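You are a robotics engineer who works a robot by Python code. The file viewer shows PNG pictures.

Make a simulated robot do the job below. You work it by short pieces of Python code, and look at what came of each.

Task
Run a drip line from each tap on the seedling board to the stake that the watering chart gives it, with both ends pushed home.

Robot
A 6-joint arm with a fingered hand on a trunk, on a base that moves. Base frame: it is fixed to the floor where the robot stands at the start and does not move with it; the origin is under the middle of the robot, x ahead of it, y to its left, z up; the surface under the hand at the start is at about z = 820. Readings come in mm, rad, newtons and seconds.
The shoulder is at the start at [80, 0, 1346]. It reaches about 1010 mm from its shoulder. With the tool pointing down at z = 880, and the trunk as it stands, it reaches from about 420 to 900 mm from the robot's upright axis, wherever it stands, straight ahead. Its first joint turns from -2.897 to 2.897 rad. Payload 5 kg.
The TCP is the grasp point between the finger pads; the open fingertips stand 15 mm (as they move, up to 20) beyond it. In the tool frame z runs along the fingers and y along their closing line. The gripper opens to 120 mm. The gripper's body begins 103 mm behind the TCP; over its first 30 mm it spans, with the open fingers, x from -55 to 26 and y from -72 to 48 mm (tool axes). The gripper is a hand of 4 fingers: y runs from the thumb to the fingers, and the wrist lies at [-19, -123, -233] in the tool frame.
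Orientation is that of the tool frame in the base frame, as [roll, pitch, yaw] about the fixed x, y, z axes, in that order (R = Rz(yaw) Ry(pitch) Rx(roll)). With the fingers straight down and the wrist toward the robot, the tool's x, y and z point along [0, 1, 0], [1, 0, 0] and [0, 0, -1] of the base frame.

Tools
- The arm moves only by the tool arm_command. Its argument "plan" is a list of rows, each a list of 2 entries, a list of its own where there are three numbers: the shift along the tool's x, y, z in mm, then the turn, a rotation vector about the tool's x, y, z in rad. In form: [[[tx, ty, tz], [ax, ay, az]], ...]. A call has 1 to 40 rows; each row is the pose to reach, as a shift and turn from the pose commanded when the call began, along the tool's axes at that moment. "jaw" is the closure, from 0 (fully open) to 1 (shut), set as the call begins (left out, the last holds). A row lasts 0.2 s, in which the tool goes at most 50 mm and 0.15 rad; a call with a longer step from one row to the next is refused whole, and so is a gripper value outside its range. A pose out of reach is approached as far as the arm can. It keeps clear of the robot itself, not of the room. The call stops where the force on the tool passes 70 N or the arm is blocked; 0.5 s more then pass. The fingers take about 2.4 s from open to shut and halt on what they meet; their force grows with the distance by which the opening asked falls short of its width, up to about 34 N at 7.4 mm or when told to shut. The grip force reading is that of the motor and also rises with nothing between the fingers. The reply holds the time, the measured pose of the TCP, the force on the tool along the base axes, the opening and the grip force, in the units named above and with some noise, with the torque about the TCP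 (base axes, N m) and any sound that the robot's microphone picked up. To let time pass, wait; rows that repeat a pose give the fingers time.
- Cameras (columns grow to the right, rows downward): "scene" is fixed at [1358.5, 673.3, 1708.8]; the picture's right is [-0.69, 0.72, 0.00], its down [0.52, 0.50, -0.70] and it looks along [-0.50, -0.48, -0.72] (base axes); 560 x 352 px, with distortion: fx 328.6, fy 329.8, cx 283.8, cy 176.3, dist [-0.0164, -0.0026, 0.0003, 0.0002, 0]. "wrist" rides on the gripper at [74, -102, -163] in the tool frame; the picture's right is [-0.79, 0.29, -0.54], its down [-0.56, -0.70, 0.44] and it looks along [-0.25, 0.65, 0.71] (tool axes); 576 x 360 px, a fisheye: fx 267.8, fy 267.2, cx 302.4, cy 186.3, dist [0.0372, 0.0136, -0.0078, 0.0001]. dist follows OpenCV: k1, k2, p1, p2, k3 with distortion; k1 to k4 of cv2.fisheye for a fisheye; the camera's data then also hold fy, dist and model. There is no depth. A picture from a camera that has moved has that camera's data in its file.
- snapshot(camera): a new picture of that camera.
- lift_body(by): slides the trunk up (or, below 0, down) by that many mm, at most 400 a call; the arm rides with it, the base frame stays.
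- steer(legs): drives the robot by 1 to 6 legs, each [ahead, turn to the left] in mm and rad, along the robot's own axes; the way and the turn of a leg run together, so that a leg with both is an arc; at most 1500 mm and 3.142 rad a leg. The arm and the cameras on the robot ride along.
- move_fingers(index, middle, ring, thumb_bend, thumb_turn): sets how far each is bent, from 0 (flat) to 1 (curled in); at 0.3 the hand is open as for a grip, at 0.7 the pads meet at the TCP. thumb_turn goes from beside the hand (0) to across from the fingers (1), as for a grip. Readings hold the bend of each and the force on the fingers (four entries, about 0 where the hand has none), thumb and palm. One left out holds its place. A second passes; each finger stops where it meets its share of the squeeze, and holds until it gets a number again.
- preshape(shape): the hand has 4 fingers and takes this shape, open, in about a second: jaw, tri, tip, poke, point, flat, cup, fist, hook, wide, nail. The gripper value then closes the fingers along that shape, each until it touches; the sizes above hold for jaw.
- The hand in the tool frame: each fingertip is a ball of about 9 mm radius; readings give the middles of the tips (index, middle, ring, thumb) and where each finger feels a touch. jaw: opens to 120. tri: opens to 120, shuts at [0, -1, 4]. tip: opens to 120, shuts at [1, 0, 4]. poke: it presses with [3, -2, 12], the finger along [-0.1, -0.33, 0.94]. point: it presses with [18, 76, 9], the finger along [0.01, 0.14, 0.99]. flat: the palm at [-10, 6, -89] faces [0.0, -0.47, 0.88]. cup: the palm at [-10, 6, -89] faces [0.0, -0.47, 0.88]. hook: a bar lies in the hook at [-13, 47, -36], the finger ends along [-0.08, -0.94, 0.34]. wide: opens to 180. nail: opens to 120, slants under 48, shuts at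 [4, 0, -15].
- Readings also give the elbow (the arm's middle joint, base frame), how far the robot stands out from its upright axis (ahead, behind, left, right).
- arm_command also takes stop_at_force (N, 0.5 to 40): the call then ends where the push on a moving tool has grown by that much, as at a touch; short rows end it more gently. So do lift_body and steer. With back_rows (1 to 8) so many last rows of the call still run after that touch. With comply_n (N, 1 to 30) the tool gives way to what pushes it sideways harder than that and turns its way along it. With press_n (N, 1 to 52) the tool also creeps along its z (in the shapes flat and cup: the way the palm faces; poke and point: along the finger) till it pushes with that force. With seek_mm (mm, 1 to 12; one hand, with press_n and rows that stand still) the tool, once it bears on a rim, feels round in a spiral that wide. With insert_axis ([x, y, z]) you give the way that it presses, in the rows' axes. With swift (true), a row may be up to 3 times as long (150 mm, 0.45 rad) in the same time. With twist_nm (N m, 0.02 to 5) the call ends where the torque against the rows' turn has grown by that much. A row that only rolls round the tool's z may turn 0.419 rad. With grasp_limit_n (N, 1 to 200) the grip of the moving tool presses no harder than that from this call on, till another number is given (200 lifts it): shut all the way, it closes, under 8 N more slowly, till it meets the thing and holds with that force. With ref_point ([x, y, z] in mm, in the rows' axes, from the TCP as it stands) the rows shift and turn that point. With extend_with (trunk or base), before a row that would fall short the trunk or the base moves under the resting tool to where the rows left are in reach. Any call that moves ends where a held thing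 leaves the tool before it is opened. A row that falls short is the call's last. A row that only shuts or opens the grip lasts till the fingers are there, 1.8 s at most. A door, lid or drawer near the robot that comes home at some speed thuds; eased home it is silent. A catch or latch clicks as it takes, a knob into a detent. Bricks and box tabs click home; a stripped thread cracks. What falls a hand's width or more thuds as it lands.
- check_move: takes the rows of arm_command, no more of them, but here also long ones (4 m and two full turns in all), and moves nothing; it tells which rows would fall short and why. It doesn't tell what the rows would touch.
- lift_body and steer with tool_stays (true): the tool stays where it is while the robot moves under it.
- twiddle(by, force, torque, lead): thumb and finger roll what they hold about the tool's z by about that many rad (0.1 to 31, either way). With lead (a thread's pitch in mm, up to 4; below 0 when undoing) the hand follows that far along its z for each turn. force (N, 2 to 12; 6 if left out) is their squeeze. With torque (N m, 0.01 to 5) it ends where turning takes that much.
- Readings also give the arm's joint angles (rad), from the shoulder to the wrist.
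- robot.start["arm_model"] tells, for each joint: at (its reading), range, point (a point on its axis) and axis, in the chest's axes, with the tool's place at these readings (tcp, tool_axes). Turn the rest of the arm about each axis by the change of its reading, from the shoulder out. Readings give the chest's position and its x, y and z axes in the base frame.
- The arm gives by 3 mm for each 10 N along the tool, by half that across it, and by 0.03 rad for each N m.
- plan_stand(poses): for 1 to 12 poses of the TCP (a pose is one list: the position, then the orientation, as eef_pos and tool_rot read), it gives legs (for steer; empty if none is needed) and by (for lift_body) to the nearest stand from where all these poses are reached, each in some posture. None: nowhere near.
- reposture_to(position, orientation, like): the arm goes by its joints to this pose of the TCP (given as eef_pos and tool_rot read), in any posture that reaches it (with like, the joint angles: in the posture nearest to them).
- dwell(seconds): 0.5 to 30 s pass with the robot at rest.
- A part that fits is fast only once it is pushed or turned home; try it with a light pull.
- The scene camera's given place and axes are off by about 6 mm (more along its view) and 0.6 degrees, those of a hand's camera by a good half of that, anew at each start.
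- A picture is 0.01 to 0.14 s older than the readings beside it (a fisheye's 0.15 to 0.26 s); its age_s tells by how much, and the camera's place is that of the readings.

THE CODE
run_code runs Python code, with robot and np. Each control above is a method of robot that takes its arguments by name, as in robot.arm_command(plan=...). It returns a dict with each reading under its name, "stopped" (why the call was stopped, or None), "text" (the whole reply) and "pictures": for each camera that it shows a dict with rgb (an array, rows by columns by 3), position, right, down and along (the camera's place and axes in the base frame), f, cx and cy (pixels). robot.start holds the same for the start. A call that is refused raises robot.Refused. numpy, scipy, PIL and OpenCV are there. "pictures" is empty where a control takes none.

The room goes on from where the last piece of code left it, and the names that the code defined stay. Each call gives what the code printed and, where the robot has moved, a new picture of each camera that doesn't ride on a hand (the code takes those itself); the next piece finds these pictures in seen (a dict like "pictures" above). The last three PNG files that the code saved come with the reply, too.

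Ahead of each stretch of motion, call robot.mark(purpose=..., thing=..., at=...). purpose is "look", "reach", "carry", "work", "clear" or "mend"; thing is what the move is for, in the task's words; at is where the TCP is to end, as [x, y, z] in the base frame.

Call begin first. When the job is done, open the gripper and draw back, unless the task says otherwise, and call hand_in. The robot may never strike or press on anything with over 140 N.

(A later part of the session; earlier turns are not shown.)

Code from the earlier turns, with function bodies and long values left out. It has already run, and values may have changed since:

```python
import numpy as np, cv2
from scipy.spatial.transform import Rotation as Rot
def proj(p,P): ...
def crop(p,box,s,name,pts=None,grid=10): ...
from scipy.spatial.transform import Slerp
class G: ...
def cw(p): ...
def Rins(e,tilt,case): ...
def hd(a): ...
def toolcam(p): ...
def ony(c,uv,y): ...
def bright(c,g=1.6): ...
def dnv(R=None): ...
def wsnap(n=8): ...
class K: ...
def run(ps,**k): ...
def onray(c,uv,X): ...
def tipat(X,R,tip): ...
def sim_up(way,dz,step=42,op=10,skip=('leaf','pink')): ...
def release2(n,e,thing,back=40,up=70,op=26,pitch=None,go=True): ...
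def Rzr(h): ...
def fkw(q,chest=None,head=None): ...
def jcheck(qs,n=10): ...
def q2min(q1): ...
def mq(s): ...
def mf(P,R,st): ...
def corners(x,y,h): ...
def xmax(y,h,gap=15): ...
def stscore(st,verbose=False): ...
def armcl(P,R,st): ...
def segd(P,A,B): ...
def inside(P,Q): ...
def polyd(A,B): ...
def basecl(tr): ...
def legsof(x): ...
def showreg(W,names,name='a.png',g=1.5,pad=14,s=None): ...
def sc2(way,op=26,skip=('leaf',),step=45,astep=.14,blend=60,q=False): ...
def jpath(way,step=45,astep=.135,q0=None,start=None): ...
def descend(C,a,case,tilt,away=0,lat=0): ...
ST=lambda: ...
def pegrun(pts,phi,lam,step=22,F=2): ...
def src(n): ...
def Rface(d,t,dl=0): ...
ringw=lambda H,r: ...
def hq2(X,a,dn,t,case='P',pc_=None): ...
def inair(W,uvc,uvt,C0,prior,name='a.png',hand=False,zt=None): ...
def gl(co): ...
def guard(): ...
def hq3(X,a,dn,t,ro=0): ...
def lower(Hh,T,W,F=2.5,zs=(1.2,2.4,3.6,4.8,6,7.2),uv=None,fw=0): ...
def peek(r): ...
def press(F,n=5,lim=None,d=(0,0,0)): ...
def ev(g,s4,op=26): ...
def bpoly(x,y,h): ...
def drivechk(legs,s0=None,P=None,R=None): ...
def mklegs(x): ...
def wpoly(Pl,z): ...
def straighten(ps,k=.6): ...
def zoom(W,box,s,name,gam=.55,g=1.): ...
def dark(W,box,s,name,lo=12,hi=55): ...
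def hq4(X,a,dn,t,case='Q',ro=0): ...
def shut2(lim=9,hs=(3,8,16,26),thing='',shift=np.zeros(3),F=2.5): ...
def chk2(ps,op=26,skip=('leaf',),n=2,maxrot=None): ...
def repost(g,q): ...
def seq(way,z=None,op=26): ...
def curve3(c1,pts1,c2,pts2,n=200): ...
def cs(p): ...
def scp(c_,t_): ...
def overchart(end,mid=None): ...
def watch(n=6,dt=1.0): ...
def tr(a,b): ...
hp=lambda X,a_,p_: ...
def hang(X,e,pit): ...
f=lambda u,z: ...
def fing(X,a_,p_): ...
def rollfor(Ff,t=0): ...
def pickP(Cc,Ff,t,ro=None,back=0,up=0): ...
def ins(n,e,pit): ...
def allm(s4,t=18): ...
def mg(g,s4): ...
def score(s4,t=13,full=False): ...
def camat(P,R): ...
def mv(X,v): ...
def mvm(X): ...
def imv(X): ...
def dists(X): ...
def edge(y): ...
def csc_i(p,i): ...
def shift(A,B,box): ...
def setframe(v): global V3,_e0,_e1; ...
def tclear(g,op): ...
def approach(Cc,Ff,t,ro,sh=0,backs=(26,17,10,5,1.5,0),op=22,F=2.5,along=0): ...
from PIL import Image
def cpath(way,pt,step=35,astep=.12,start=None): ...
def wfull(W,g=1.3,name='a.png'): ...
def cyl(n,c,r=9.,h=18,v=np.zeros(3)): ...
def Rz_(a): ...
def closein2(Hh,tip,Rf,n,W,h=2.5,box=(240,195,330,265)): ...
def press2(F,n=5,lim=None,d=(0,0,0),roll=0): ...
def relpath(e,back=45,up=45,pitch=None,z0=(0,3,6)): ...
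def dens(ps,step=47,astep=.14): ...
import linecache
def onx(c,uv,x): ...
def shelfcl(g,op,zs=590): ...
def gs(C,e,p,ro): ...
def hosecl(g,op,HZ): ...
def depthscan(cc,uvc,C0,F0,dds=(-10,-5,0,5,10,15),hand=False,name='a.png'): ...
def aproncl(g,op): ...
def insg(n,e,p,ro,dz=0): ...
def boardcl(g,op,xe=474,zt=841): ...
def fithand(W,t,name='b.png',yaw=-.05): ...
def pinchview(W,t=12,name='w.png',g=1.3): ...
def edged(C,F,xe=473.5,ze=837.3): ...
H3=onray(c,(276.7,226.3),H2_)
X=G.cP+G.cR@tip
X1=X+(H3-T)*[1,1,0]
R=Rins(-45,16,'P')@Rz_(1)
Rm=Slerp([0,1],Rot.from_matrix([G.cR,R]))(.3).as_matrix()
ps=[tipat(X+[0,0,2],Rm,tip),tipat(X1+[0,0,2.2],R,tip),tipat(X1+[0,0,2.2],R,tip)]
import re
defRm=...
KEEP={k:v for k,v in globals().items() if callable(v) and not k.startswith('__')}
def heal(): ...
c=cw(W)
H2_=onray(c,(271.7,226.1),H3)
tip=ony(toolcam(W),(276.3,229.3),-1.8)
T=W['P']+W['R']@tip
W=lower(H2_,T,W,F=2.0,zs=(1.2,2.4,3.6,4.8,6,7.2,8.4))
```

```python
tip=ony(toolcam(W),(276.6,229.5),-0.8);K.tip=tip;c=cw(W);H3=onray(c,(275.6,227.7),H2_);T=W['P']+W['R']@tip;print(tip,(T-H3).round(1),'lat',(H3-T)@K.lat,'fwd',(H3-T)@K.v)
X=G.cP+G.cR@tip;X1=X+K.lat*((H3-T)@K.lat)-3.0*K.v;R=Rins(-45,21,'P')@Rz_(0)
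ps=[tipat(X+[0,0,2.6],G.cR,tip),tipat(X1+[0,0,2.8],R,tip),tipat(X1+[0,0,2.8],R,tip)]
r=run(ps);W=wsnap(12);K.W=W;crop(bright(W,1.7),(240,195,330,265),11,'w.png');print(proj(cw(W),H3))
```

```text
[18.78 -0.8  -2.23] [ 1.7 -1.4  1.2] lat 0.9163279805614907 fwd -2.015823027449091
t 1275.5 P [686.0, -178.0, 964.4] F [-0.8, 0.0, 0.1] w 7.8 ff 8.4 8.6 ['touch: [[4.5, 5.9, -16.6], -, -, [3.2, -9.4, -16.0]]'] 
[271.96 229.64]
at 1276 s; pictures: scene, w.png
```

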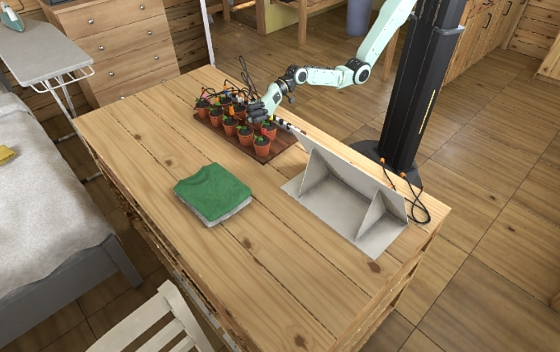

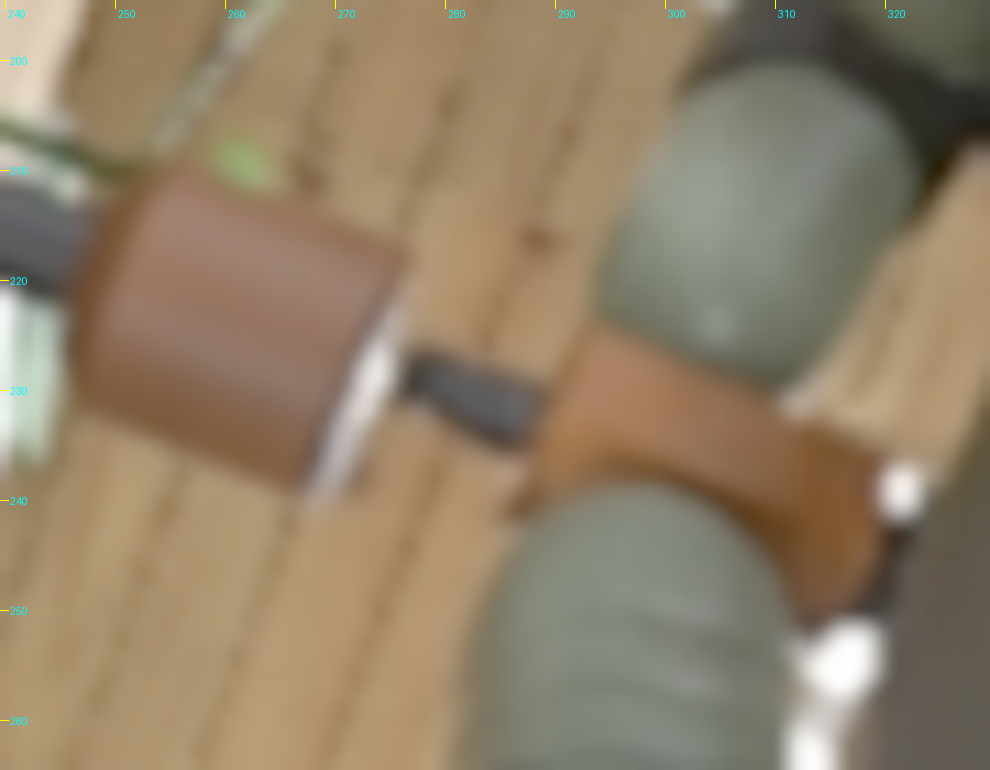

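```python
c=cw(W);H2_=onray(c,(272.3,229.2),H3);tip=ony(toolcam(W),(276.2,228.7),-1.0);T=W['P']+W['R']@tip;print(tip,(T-H2_).round(1))
W=lower(H2_,T,W,F=2.0,zs=(.8,2,3.2,4.4,5.6,6.8,8))
```

```text
[19.6 -1.  -3.2] [-2.4  2.   2.7]
lat -1.4 fwd 2.8
t 1277.2 P [685.0, -179.6, 962.3] F [-0.8, 1.1, 0.5] w 7.2 ff 10.8 10.7 ['touch: [[5.9, 5.1, -15.1], -, -, [3.1, -10.2, -16.5]]'] stopped in row 6: the force on the tool changed by as much as was aske
depth -0.6 [[5.9, 5.1, -15.1], None, None, [3.1, -10.2, -16.5]]
at 1277 s; pictures: scene, w.png
```

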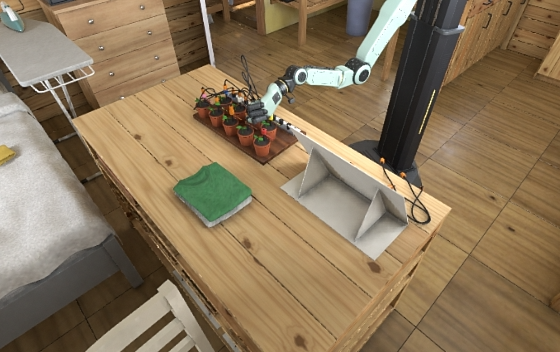

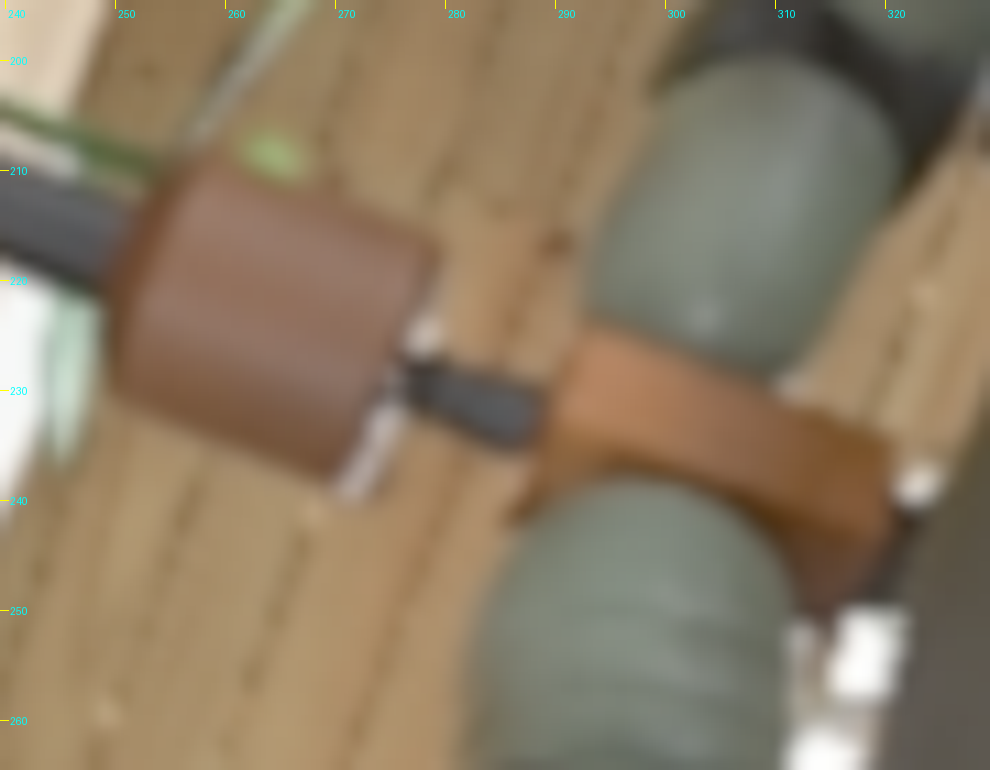

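```python
W=press(4,n=6)
```

```text
t 1282.2 P [685.3, -178.5, 960.6] F [1.0, 1.7, 3.1] w 6.9 ff 16.0 16.3 ['mean force: [-0.13, 0.6, 2.88]', 'touch: [[9.0, 3.0, -12.4], -, -, [5.9, -9.2, -12.0]]'] 
depth 1.5 [[9.0, 3.0, -12.4], None, None, [5.9, -9.2, -12.0]]
at 1282 s; pictures: scene, w.png
```

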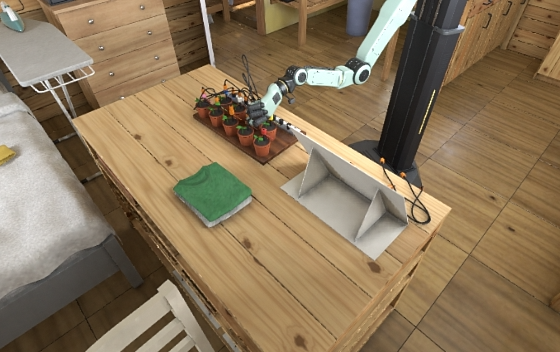

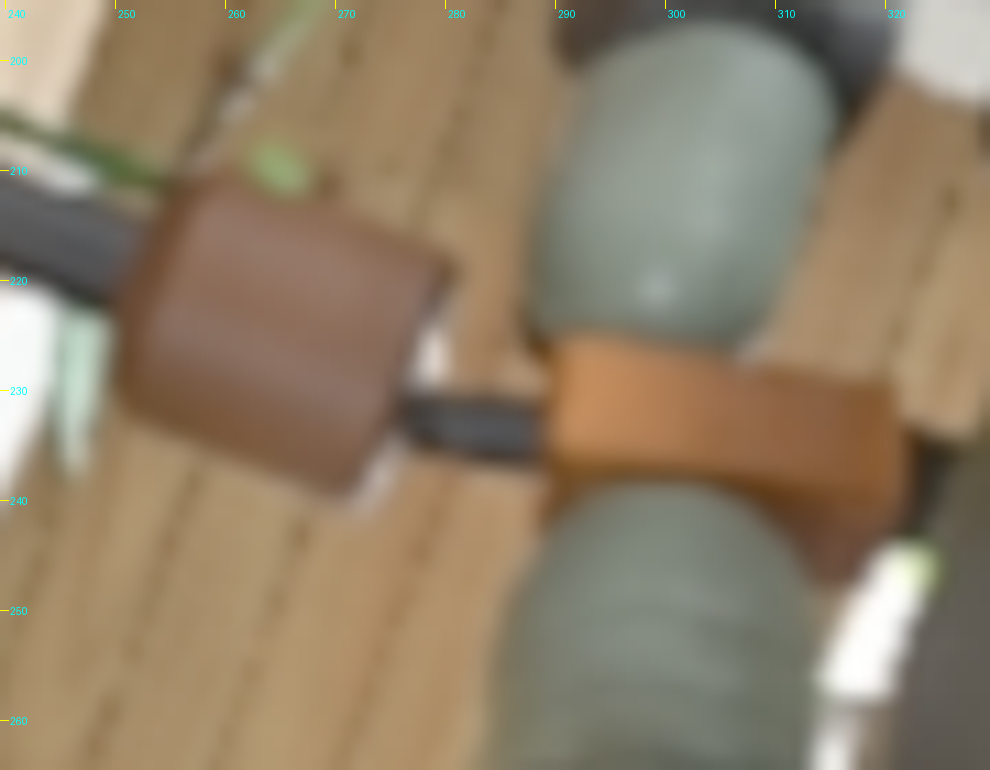

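```python
P=G.P.copy();R=G.cR.copy();G.cP=G.cP
r=run([(G.cP+[0,0,z],R) for z in(2,4,4.5,4.5)],jaw=1.0,grasp_limit_n=11);print(r['fingertips'],r['gripper_force'])
W=wsnap(12);K.W=W;crop(bright(W,1.7),(240,195,330,265),11,'w.png')
```

```text
t 1283.4 P [685.5, -179.4, 961.6] F [-0.3, -0.6, 0.4] w 7.9 ff 4.9 5.0 ['touch: [[6.5, 5.0, -14.1], -, -, [3.1, -9.3, -16.2]]'] 
[[5.0, 12.1, -14.6], [-11.6, -3.1, -69.1], [-33.8, -5.5, -77.3], [3.9, -16.6, -16.4]] 4.8
at 1284 s; pictures: scene, w.png
```

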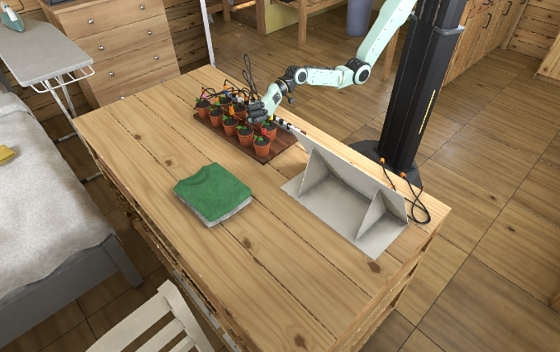

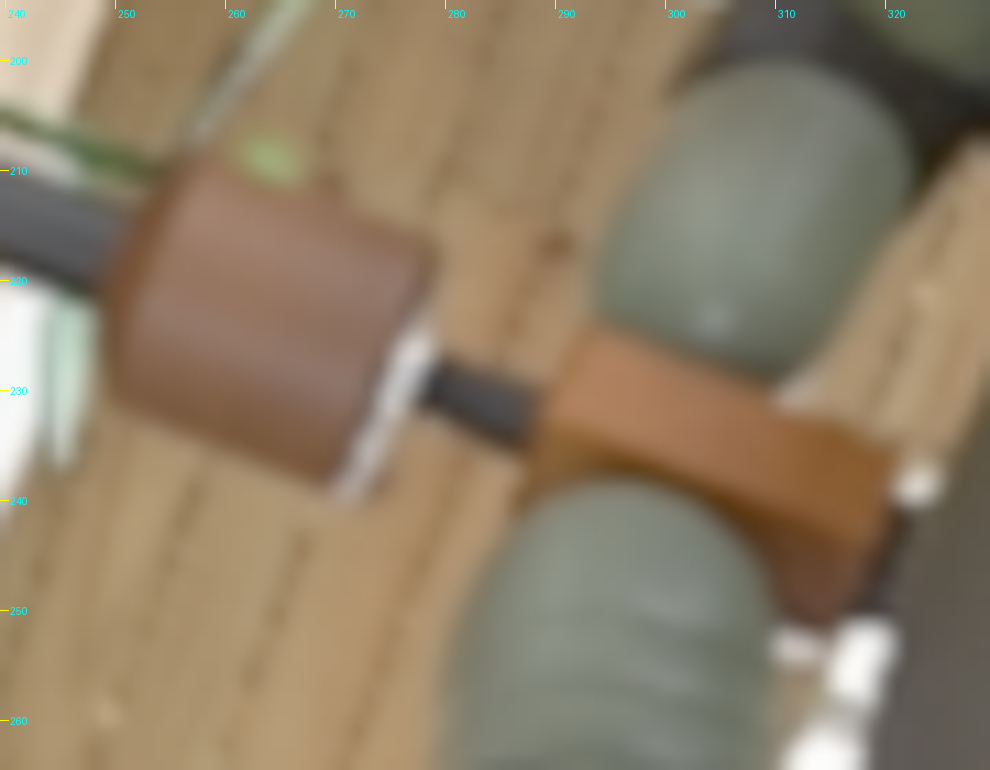

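```python
import cv2
def shift(Wa,Wb,box):
    A=cv2.resize(Wa['rgb'][box[1]:box[3],box[0]:box[2]].astype('float32'),None,fx=6,fy=6,interpolation=cv2.INTER_CUBIC)
    m=8;B=cv2.resize(Wb['rgb'][box[1]-m:box[3]+m,box[0]-m:box[2]+m].astype('float32'),None,fx=6,fy=6,interpolation=cv2.INTER_CUBIC)
    R_=cv2.matchTemplate(B,A,cv2.TM_CCOEFF_NORMED);y,x=np.unravel_index(R_.argmax(),R_.shape);return np.array([x/6-m,y/6-m])
def slide(steps,F=2.0,box=(243,205,272,238),ax=np.array([.94,.34]),thr=1.1):
    Ws=[];W0=None
    for dxy in steps:
        P=G.cP.copy();R=G.cR.copy()
        r=run([(P+np.array(dxy)*min(1,(i+1)/2),R) for i in range(5)],press_n=F,insert_axis=dnv());Wn=wsnap(8);Ws.append(Wn)
        if W0 is None: W0=Wn;continue
        s=shift(W0,Wn,box);dz=s@ax/1.42;print('sunk %.1f lat %.1f'%(dz,s@[-ax[1],ax[0]]/1.42))
        if dz>thr: break
    ims=[cv2.resize(np.clip(bright(w,1.6)['rgb'],0,255).astype('uint8')[205:255,250:325],None,fx=8,fy=8,interpolation=cv2.INTER_CUBIC) for w in Ws]
    while len(ims)%2: ims.append(ims[-1]*0)
    Image.fromarray(np.vstack([np.hstack(ims[i:i+2]) for i in range(0,len(ims),2)])).save('w.png');K.W=Ws[-1];return Ws[-1]
W=slide([K.v*0,K.v*1.4,K.v*1.4,K.v*1.4])
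```

```text
t 1288.2 P [686.6, -178.8, 959.9] F [0.1, -0.1, 1.9] w 7.9 ff 4.6 4.4 ['mean force: [0.02, -0.08, 0.53]', 'touch: [[6.0, 4.8, -14.9], -, -, [2.8, -8.7, -16.0]]'] 
t 1290.0 P [687.5, -178.8, 958.8] F [1.7, 0.8, 1.1] w 8.0 ff 11.5 8.9 ['mean force: [0.78, 1.69, 1.42]', 'touch: [[6.4, 5.5, -13.0], -, -, [1.8, -8.9, -15.9]]'] 
sunk 0.8 lat 0.1
t 1291.8 P [688.7, -179.3, 958.2] F [-0.7, 1.1, 1.5] w 8.6 ff 8.8 8.2 ['mean force: [-0.25, 1.62, 1.37]', 'touch: [[6.3, 5.5, -14.7], -, -, [3.3, -9.0, -17.5]]'] 
sunk 0.8 lat -0.3
t 1293.6 P [689.0, -180.0, 958.3] F [-1.1, 1.0, 1.4] w 8.8 ff 8.5 8.2 ['mean force: [-0.63, 1.39, 1.94]', 'touch: [[5.6, 4.7, -14.7], -, -, [3.3, -9.2, -17.1]]'] 
sunk 0.8 lat -0.3
at 1294 s; pictures: scene, w.png
```

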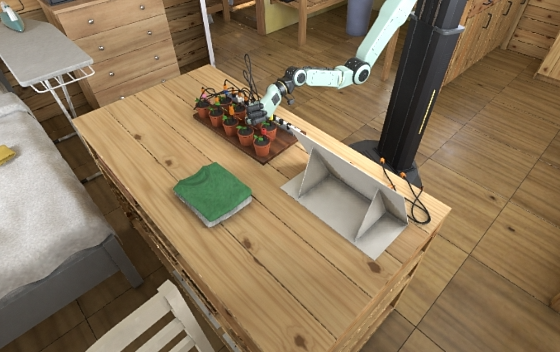

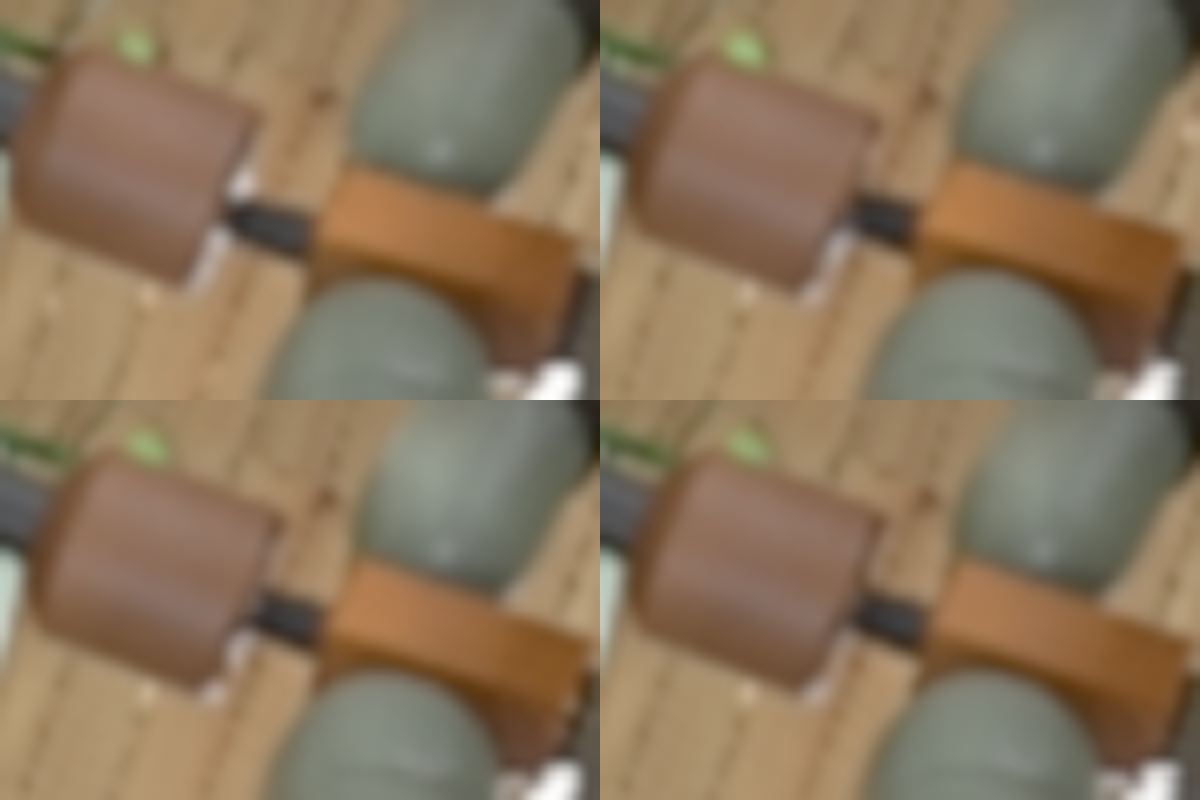

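```python
K.z0=W['P'][2]+2.0;K.Ch=np.array([1.5,-2,-12.5])
W=press2(7,n=6,d=(-1.0,1.2,0))
```

```text
t 1297.1 P [690.0, -178.2, 953.9] F [0.2, 0.6, 6.1] w 8.4 ff 9.8 9.1 ['mean force: [0.17, 0.84, 5.33]', 'touch: [[4.8, 5.3, -14.8], -, -, [2.1, -8.7, -16.4]]'] 
depth 4.7 [[4.8, 5.3, -14.8], None, None, [2.1, -8.7, -16.4]]
at 1297 s; pictures: scene, w.png
```

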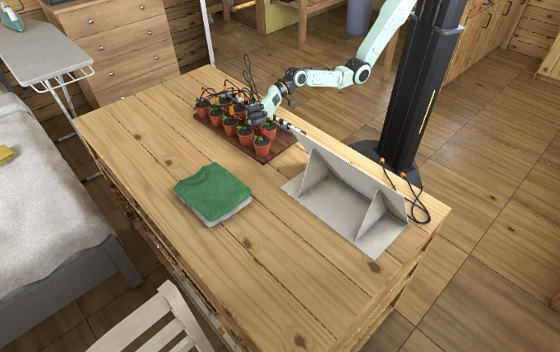

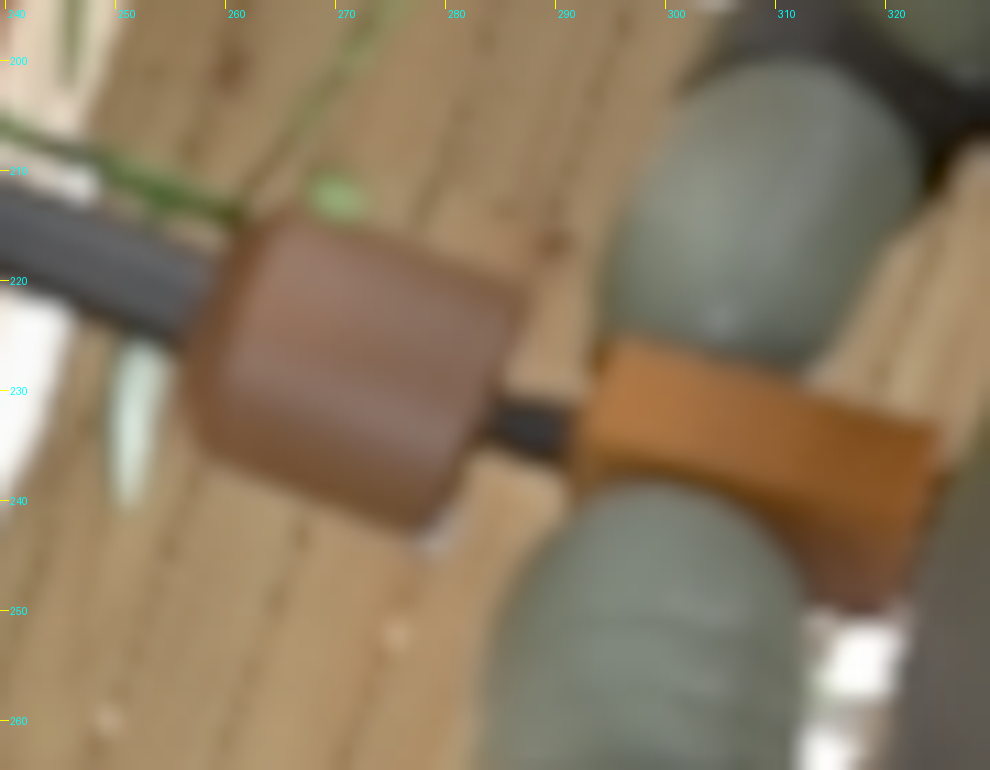

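```python
W=press2(12.5,n=6,lim=15,d=-K.lat*2.0,roll=3);print(G.r['fingertips'])
```

```text
t 1298.5 P [689.8, -179.3, 955.2] F [0.5, 2.1, 11.5] w 7.5 ff 14.7 12.3 ['mean force: [0.2, 1.97, 11.32]', 'touch: [[4.6, 4.5, -15.3], -, -, [2.3, -7.5, -16.5]]'] 
depth 4.8 [[4.6, 4.5, -15.3], None, None, [2.3, -7.5, -16.5]]
[[4.9, 10.6, -15.6], [-10.7, -3.4, -69.1], [-32.6, -4.4, -78.0], [1.9, -16.1, -17.2]]
at 1299 s; pictures: scene, w.png
```

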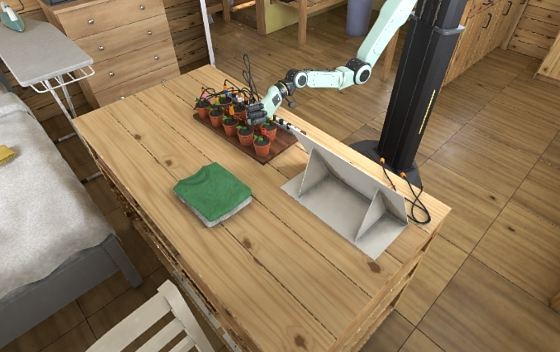

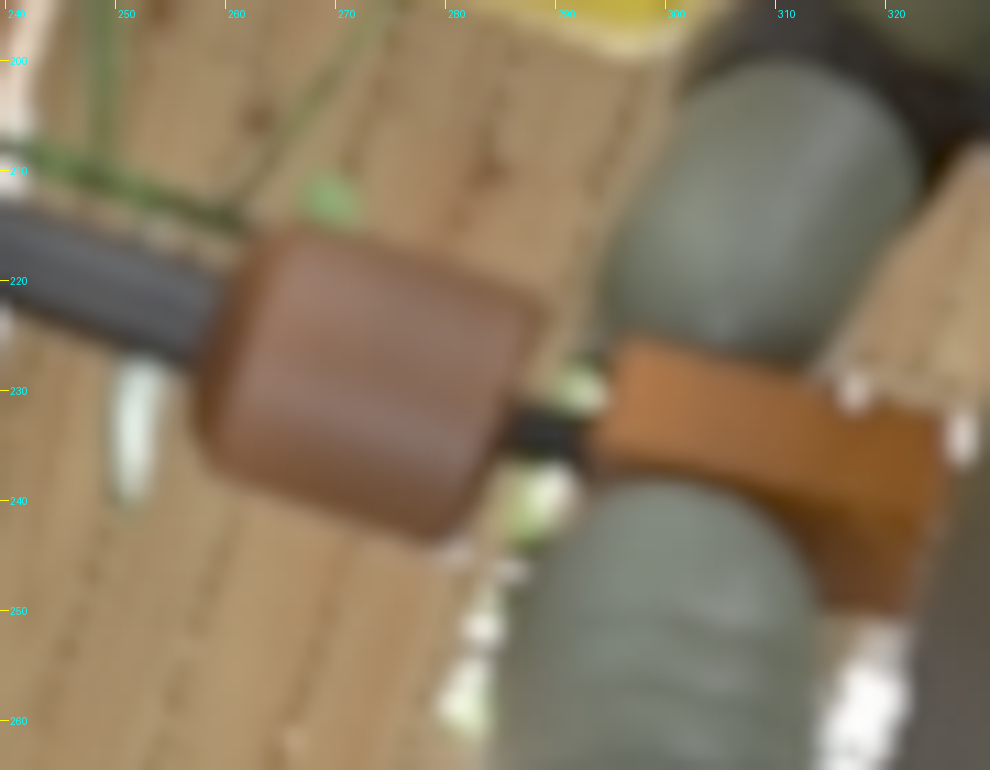

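```python
W=press2(19,n=6,lim=20,d=-K.lat*1.2,roll=2);print(G.r['fingertips'])
```

```text
t 1299.9 P [690.3, -179.0, 955.4] F [3.8, 3.4, 18.6] w 7.6 ff 29.7 17.7 ['mean force: [4.53, 4.34, 18.3]', 'touch: [[9.9, 5.2, -12.9], -, -, [2.0, -7.8, -17.9]]'] 
depth 4.7 [[9.9, 5.2, -12.9], None, None, [2.0, -7.8, -17.9]]
[[8.4, 10.9, -15.3], [-10.7, -3.4, -69.1], [-32.6, -4.4, -78.0], [1.6, -14.5, -18.7]]
at 1300 s; pictures: scene, w.png
```

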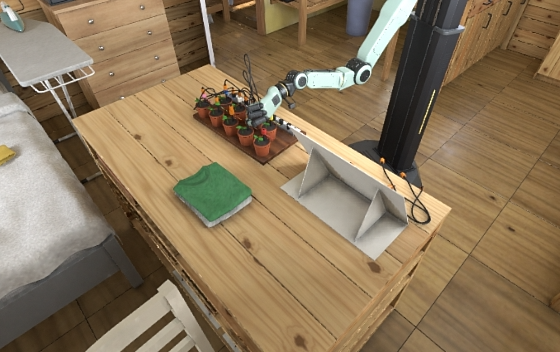

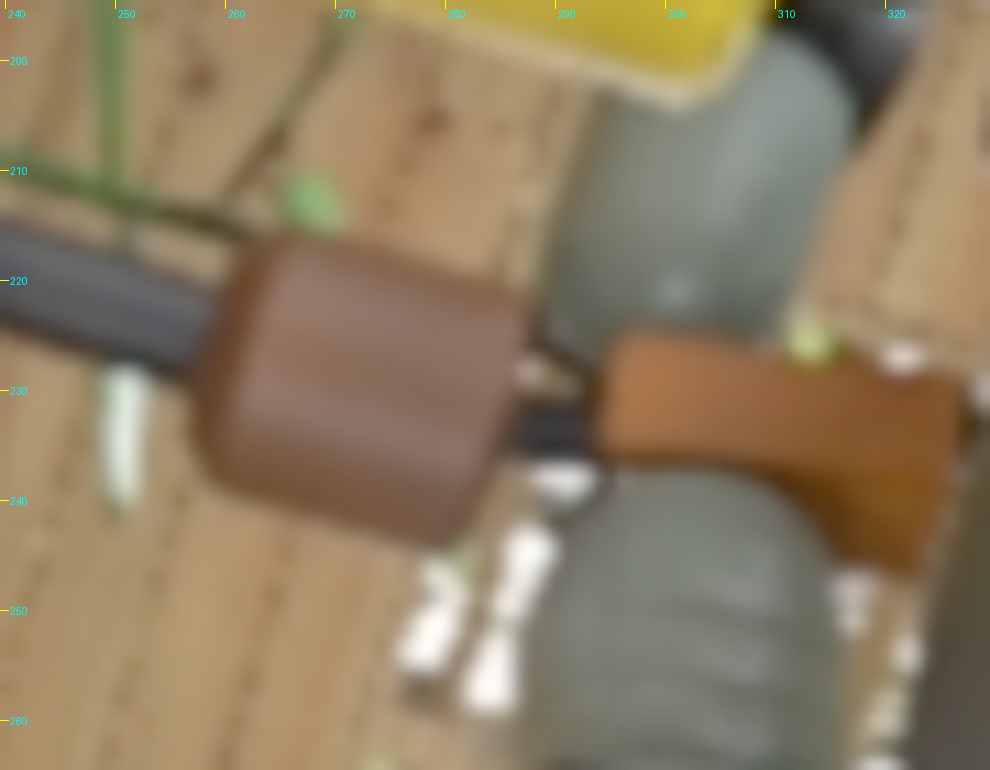

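```python
ty=hd(45);tz=hd(-45)
W=press2(7,n=8,lim=12,d=-ty*2.0,roll=2);print(G.r['fingertips'])
```

```text
t 1301.9 P [687.7, -180.3, 953.1] F [1.1, 5.0, 7.2] w 7.1 ff 15.5 10.8 ['mean force: [1.43, 5.09, 7.14]', 'touch: [[5.3, 6.1, -15.3], -, -, [0.6, -8.1, -16.6]]'] 
depth 6.9 [[5.3, 6.1, -15.3], None, None, [0.6, -8.1, -16.6]]
[[5.1, 12.4, -15.1], [-10.7, -3.4, -69.1], [-32.6, -4.4, -78.0], [2.0, -15.0, -16.9]]
at 1302 s; pictures: scene, w.png
```

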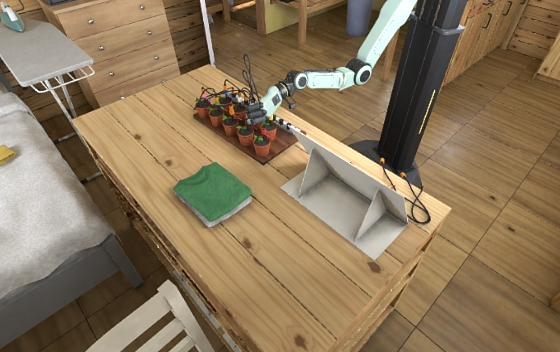

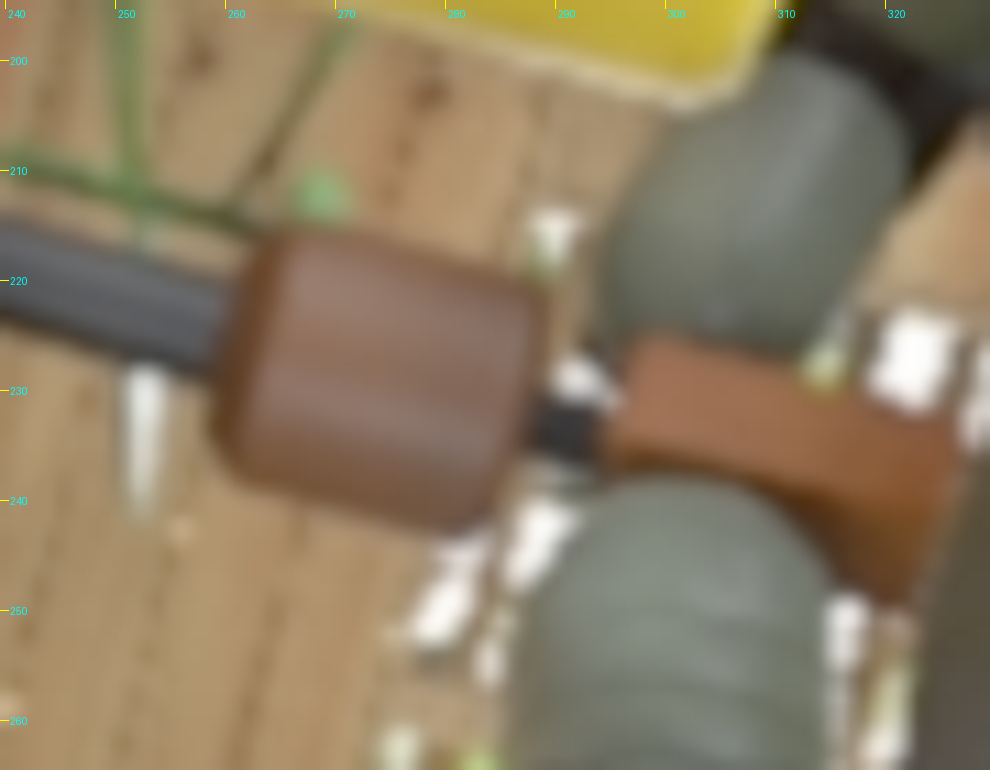

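```python
heal()
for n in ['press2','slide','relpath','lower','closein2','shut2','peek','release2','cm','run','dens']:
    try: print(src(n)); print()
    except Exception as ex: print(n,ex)
print(G.P,G.cP,K.Ch,K.v,K.lat)
```

```text
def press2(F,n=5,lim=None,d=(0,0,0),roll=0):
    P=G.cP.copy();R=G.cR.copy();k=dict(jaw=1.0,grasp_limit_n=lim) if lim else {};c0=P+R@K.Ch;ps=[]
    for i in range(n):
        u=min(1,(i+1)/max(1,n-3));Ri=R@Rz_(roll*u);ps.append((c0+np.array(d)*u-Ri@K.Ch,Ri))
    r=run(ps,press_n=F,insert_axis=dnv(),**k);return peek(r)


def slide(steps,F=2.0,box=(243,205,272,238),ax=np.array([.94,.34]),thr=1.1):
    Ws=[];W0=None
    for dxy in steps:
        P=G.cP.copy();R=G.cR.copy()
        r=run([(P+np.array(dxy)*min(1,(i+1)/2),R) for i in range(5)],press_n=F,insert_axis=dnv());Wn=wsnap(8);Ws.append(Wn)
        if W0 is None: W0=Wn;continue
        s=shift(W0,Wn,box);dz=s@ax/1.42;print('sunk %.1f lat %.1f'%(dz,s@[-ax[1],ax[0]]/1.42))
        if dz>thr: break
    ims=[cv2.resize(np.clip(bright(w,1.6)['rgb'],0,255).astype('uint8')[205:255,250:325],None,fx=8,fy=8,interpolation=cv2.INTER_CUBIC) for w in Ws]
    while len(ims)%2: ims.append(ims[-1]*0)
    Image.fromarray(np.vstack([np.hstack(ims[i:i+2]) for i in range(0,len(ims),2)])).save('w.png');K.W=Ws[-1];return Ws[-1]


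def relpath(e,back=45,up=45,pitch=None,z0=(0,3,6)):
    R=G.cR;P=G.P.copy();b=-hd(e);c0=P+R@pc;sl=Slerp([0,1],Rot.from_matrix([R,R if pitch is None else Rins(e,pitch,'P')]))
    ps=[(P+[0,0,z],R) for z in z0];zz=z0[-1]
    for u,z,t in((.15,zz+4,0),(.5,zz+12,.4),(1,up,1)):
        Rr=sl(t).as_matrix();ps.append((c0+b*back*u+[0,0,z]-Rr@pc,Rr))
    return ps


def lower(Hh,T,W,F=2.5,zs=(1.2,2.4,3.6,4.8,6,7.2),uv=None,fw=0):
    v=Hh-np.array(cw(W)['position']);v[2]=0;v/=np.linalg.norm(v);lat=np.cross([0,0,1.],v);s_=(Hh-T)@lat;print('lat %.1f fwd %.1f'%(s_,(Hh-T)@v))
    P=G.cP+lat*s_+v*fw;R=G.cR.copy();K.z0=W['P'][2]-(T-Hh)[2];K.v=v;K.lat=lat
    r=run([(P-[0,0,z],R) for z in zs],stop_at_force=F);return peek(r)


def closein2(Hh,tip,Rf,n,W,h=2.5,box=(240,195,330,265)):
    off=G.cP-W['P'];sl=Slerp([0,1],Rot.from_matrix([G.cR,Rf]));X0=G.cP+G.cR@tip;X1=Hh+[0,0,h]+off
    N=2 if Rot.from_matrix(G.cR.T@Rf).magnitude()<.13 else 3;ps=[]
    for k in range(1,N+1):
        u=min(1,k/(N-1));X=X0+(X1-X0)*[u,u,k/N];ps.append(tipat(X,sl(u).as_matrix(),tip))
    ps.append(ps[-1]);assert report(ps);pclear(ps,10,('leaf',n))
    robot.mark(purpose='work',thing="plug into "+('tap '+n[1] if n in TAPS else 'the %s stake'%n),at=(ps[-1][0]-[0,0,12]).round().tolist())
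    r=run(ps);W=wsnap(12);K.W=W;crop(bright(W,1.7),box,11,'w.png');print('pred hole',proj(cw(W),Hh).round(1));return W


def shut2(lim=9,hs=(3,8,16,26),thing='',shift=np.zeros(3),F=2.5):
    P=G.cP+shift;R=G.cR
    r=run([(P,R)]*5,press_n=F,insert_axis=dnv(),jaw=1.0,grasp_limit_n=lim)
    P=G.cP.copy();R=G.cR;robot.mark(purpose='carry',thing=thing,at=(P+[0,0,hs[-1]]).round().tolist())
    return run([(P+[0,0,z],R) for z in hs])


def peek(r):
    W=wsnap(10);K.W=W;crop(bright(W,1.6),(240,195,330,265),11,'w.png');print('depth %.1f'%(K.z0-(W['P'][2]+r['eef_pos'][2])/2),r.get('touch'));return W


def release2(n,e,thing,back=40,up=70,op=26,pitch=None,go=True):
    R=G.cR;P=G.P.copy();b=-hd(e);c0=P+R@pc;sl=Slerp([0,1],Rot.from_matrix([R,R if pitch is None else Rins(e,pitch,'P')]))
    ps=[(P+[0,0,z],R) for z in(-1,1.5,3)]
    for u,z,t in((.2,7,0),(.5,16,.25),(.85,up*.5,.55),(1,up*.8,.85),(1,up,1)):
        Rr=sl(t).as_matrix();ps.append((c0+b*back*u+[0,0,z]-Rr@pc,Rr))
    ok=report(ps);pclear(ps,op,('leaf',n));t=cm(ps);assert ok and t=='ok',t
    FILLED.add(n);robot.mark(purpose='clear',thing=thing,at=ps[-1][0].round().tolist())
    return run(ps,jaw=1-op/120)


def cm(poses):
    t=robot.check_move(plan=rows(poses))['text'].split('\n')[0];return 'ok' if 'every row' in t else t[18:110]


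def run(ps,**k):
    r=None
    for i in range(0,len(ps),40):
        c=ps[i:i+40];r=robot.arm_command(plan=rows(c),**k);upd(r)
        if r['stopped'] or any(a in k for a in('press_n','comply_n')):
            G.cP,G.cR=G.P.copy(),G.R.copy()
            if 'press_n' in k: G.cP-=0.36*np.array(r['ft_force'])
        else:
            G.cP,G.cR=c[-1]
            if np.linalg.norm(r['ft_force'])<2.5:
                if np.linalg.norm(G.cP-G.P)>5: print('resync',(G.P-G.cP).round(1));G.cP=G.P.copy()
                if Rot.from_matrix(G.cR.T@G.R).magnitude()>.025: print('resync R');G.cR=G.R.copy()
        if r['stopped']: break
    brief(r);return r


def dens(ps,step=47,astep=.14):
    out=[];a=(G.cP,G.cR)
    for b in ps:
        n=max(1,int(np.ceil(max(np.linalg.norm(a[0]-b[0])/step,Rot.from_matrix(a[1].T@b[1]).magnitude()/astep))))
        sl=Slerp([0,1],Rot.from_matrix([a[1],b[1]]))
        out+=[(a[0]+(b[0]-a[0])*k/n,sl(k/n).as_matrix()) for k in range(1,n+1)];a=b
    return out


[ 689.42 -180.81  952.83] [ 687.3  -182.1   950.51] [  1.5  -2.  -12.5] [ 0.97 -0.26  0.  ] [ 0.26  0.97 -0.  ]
at 1302 s; pictures: none, as the robot has not moved
```

```python
W=wsnap(12);K.W=W
crop(bright(W,1.6),(240,195,330,265),11,'w.png')
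crop(bright(W,1.4),(150,120,450,330),4,'w2.png')
print(G.r['ft_force'],G.r.get('touch'),G.r.get('finger_force'),G.r.keys())
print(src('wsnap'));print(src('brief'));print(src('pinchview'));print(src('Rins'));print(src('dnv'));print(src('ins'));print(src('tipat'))
```

```text
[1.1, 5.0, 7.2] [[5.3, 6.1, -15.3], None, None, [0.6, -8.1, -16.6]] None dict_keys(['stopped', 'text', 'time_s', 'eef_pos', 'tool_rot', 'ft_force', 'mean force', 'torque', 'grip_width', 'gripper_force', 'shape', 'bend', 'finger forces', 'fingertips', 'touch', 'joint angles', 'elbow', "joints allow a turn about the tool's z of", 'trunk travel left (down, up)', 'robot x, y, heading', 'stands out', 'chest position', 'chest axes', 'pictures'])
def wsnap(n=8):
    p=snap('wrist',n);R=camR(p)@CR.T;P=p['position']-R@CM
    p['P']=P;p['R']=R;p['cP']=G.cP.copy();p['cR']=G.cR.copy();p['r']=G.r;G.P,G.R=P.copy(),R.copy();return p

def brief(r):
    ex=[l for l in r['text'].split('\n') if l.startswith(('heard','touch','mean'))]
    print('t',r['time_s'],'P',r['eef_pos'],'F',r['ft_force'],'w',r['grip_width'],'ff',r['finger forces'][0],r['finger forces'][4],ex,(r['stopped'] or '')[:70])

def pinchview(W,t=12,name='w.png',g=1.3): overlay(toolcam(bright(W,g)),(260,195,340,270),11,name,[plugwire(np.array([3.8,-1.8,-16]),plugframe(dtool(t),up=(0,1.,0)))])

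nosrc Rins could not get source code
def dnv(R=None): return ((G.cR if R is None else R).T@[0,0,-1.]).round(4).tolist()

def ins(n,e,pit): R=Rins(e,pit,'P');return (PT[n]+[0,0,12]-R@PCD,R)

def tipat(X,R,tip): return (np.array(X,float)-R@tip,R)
at 1302 s; pictures: w.png, w2.png
```

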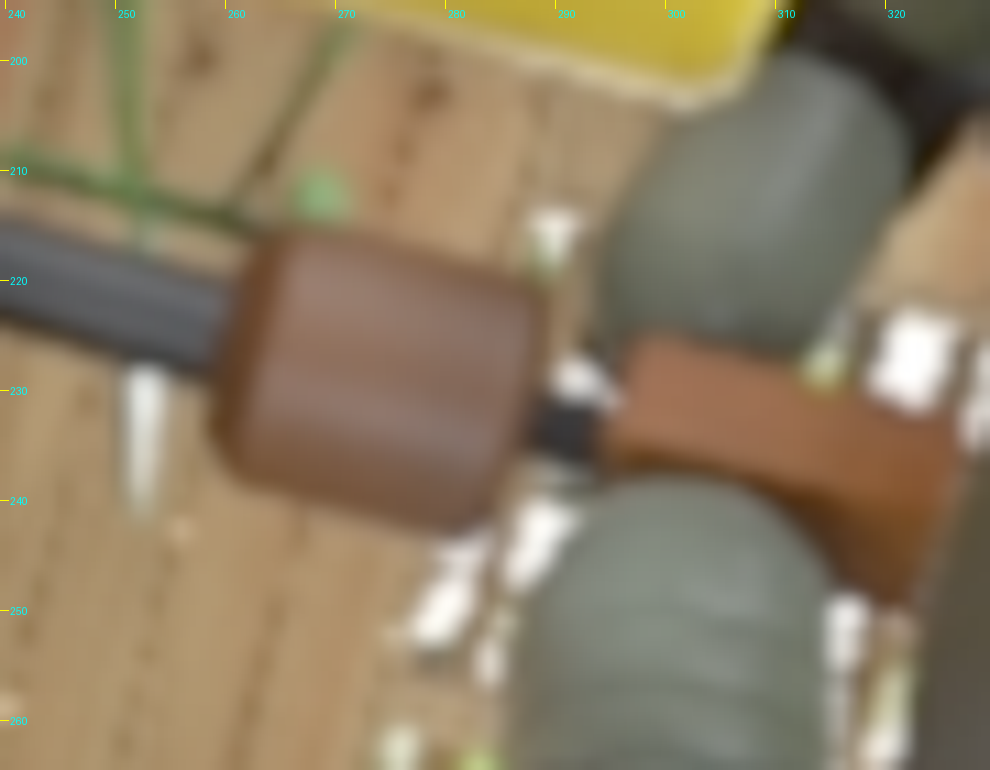

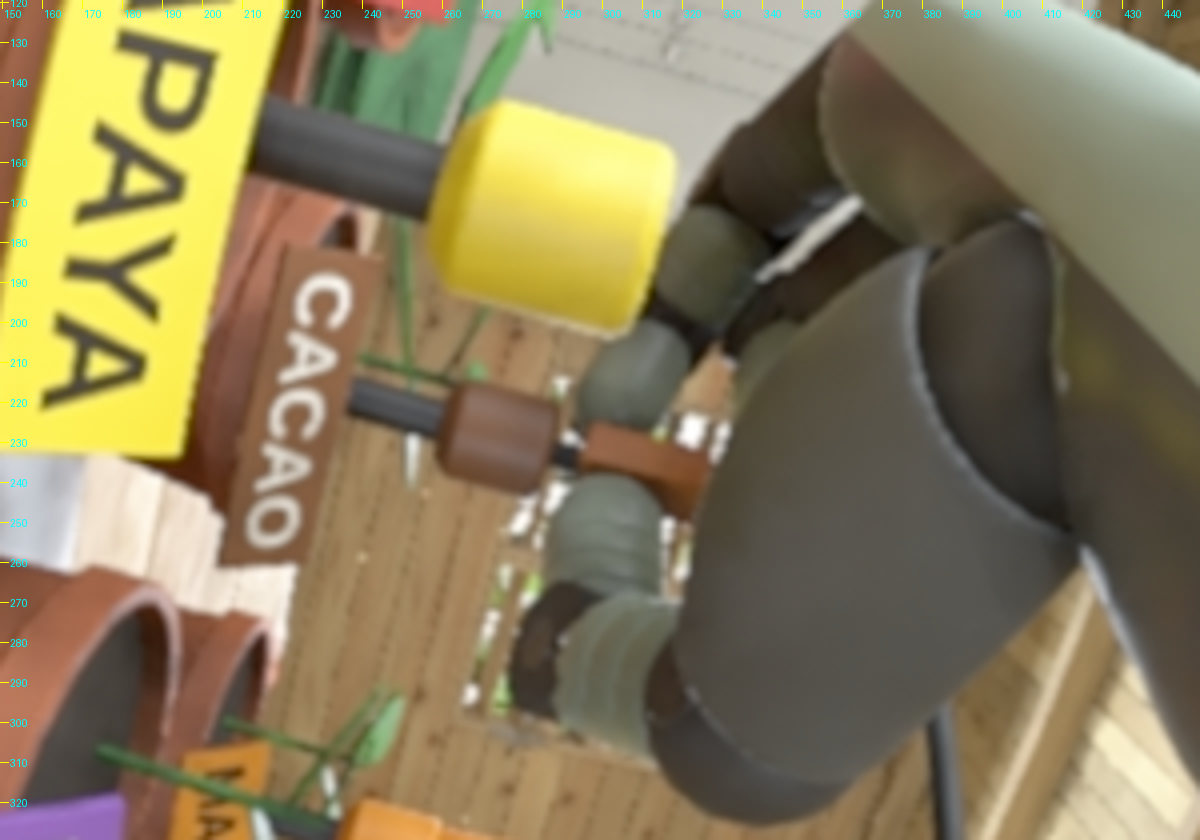

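```python
robot.mark(purpose='work',thing='plug into the brown stake',at=[688,-179,949])
W=press2(8,5,None,d=(0.4,1.8,0))
```

```text
t 1303.1 P [687.7, -180.0, 953.0] F [1.8, 3.3, 7.0] w 7.5 ff 14.6 10.9 ['mean force: [0.95, 3.36, 7.44]', 'touch: [[4.7, 5.4, -14.9], -, -, [1.0, -7.6, -17.2]]'] 
depth 7.0 [[4.7, 5.4, -14.9], None, None, [1.0, -7.6, -17.2]]
at 1303 s; pictures: scene, w.png
```

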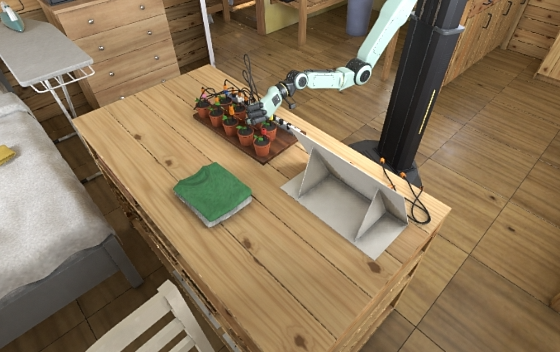

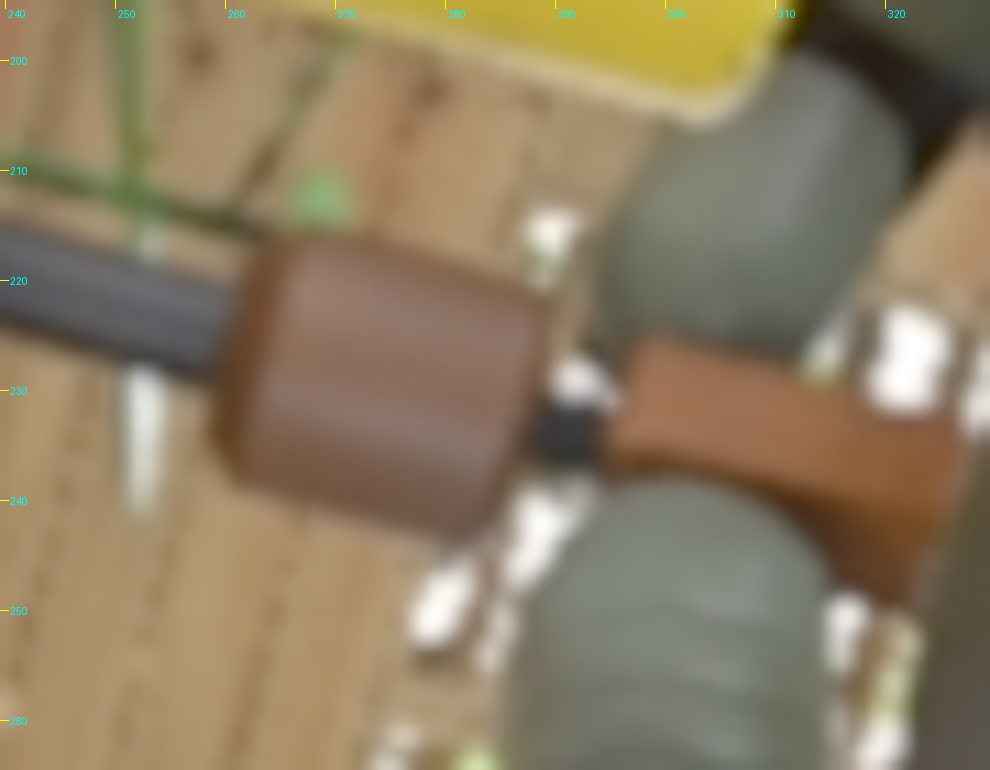

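```python
W=press2(11,6,16,d=(0.6,2.6,0))
```

```text
t 1304.5 P [688.4, -179.6, 952.2] F [0.5, -0.5, 10.4] w 7.6 ff 14.9 14.0 ['mean force: [0.44, 0.16, 9.99]', 'touch: [[5.0, 6.5, -15.4], -, -, [0.7, -7.3, -16.9]]'] 
depth 7.5 [[5.0, 6.5, -15.4], None, None, [0.7, -7.3, -16.9]]
at 1305 s; pictures: scene, w.png
```

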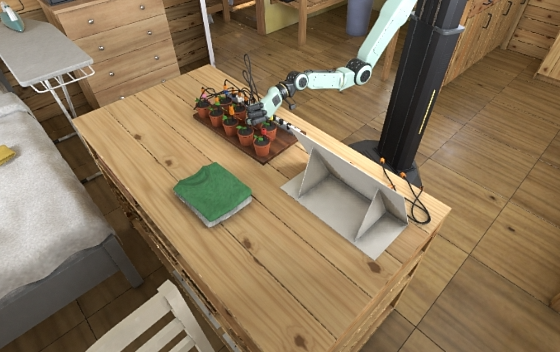

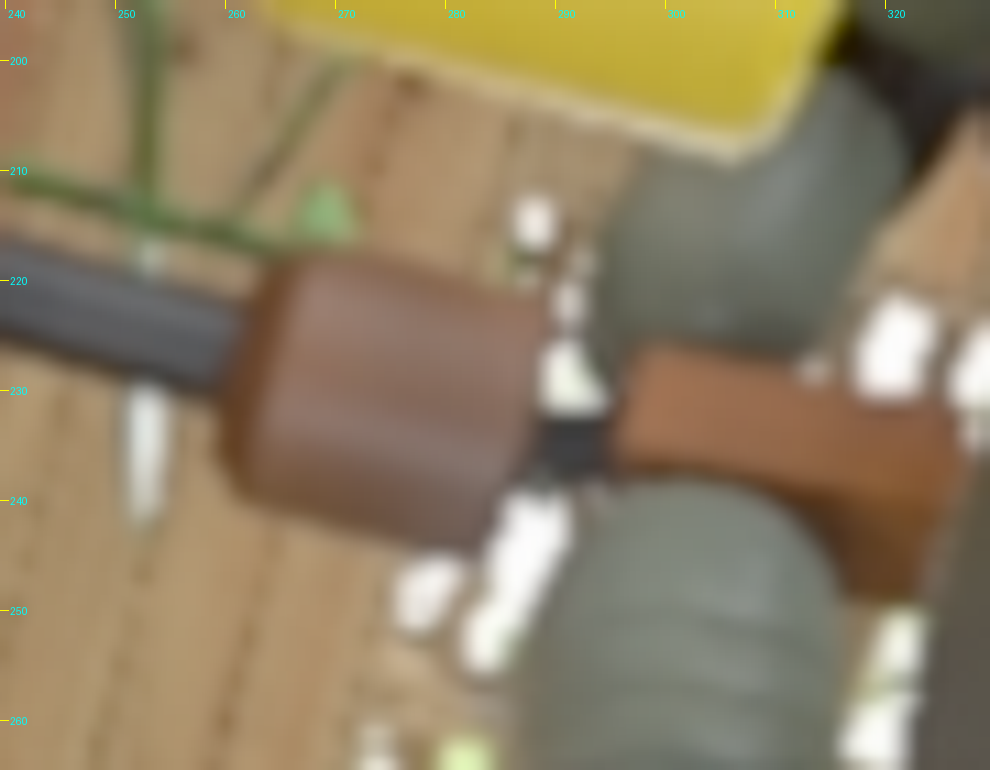

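```python
W=press2(15,6,19,d=(0,-0.3,0),roll=2)
```

```text
t 1305.9 P [688.2, -179.3, 951.8] F [0.7, 0.8, 15.2] w 7.2 ff 17.9 16.8 ['mean force: [1.0, 0.59, 14.3]', 'touch: [[5.3, 5.8, -14.8], -, -, [1.3, -7.5, -17.1]]'] 
depth 7.9 [[5.3, 5.8, -14.8], None, None, [1.3, -7.5, -17.1]]
at 1306 s; pictures: scene, w.png
```

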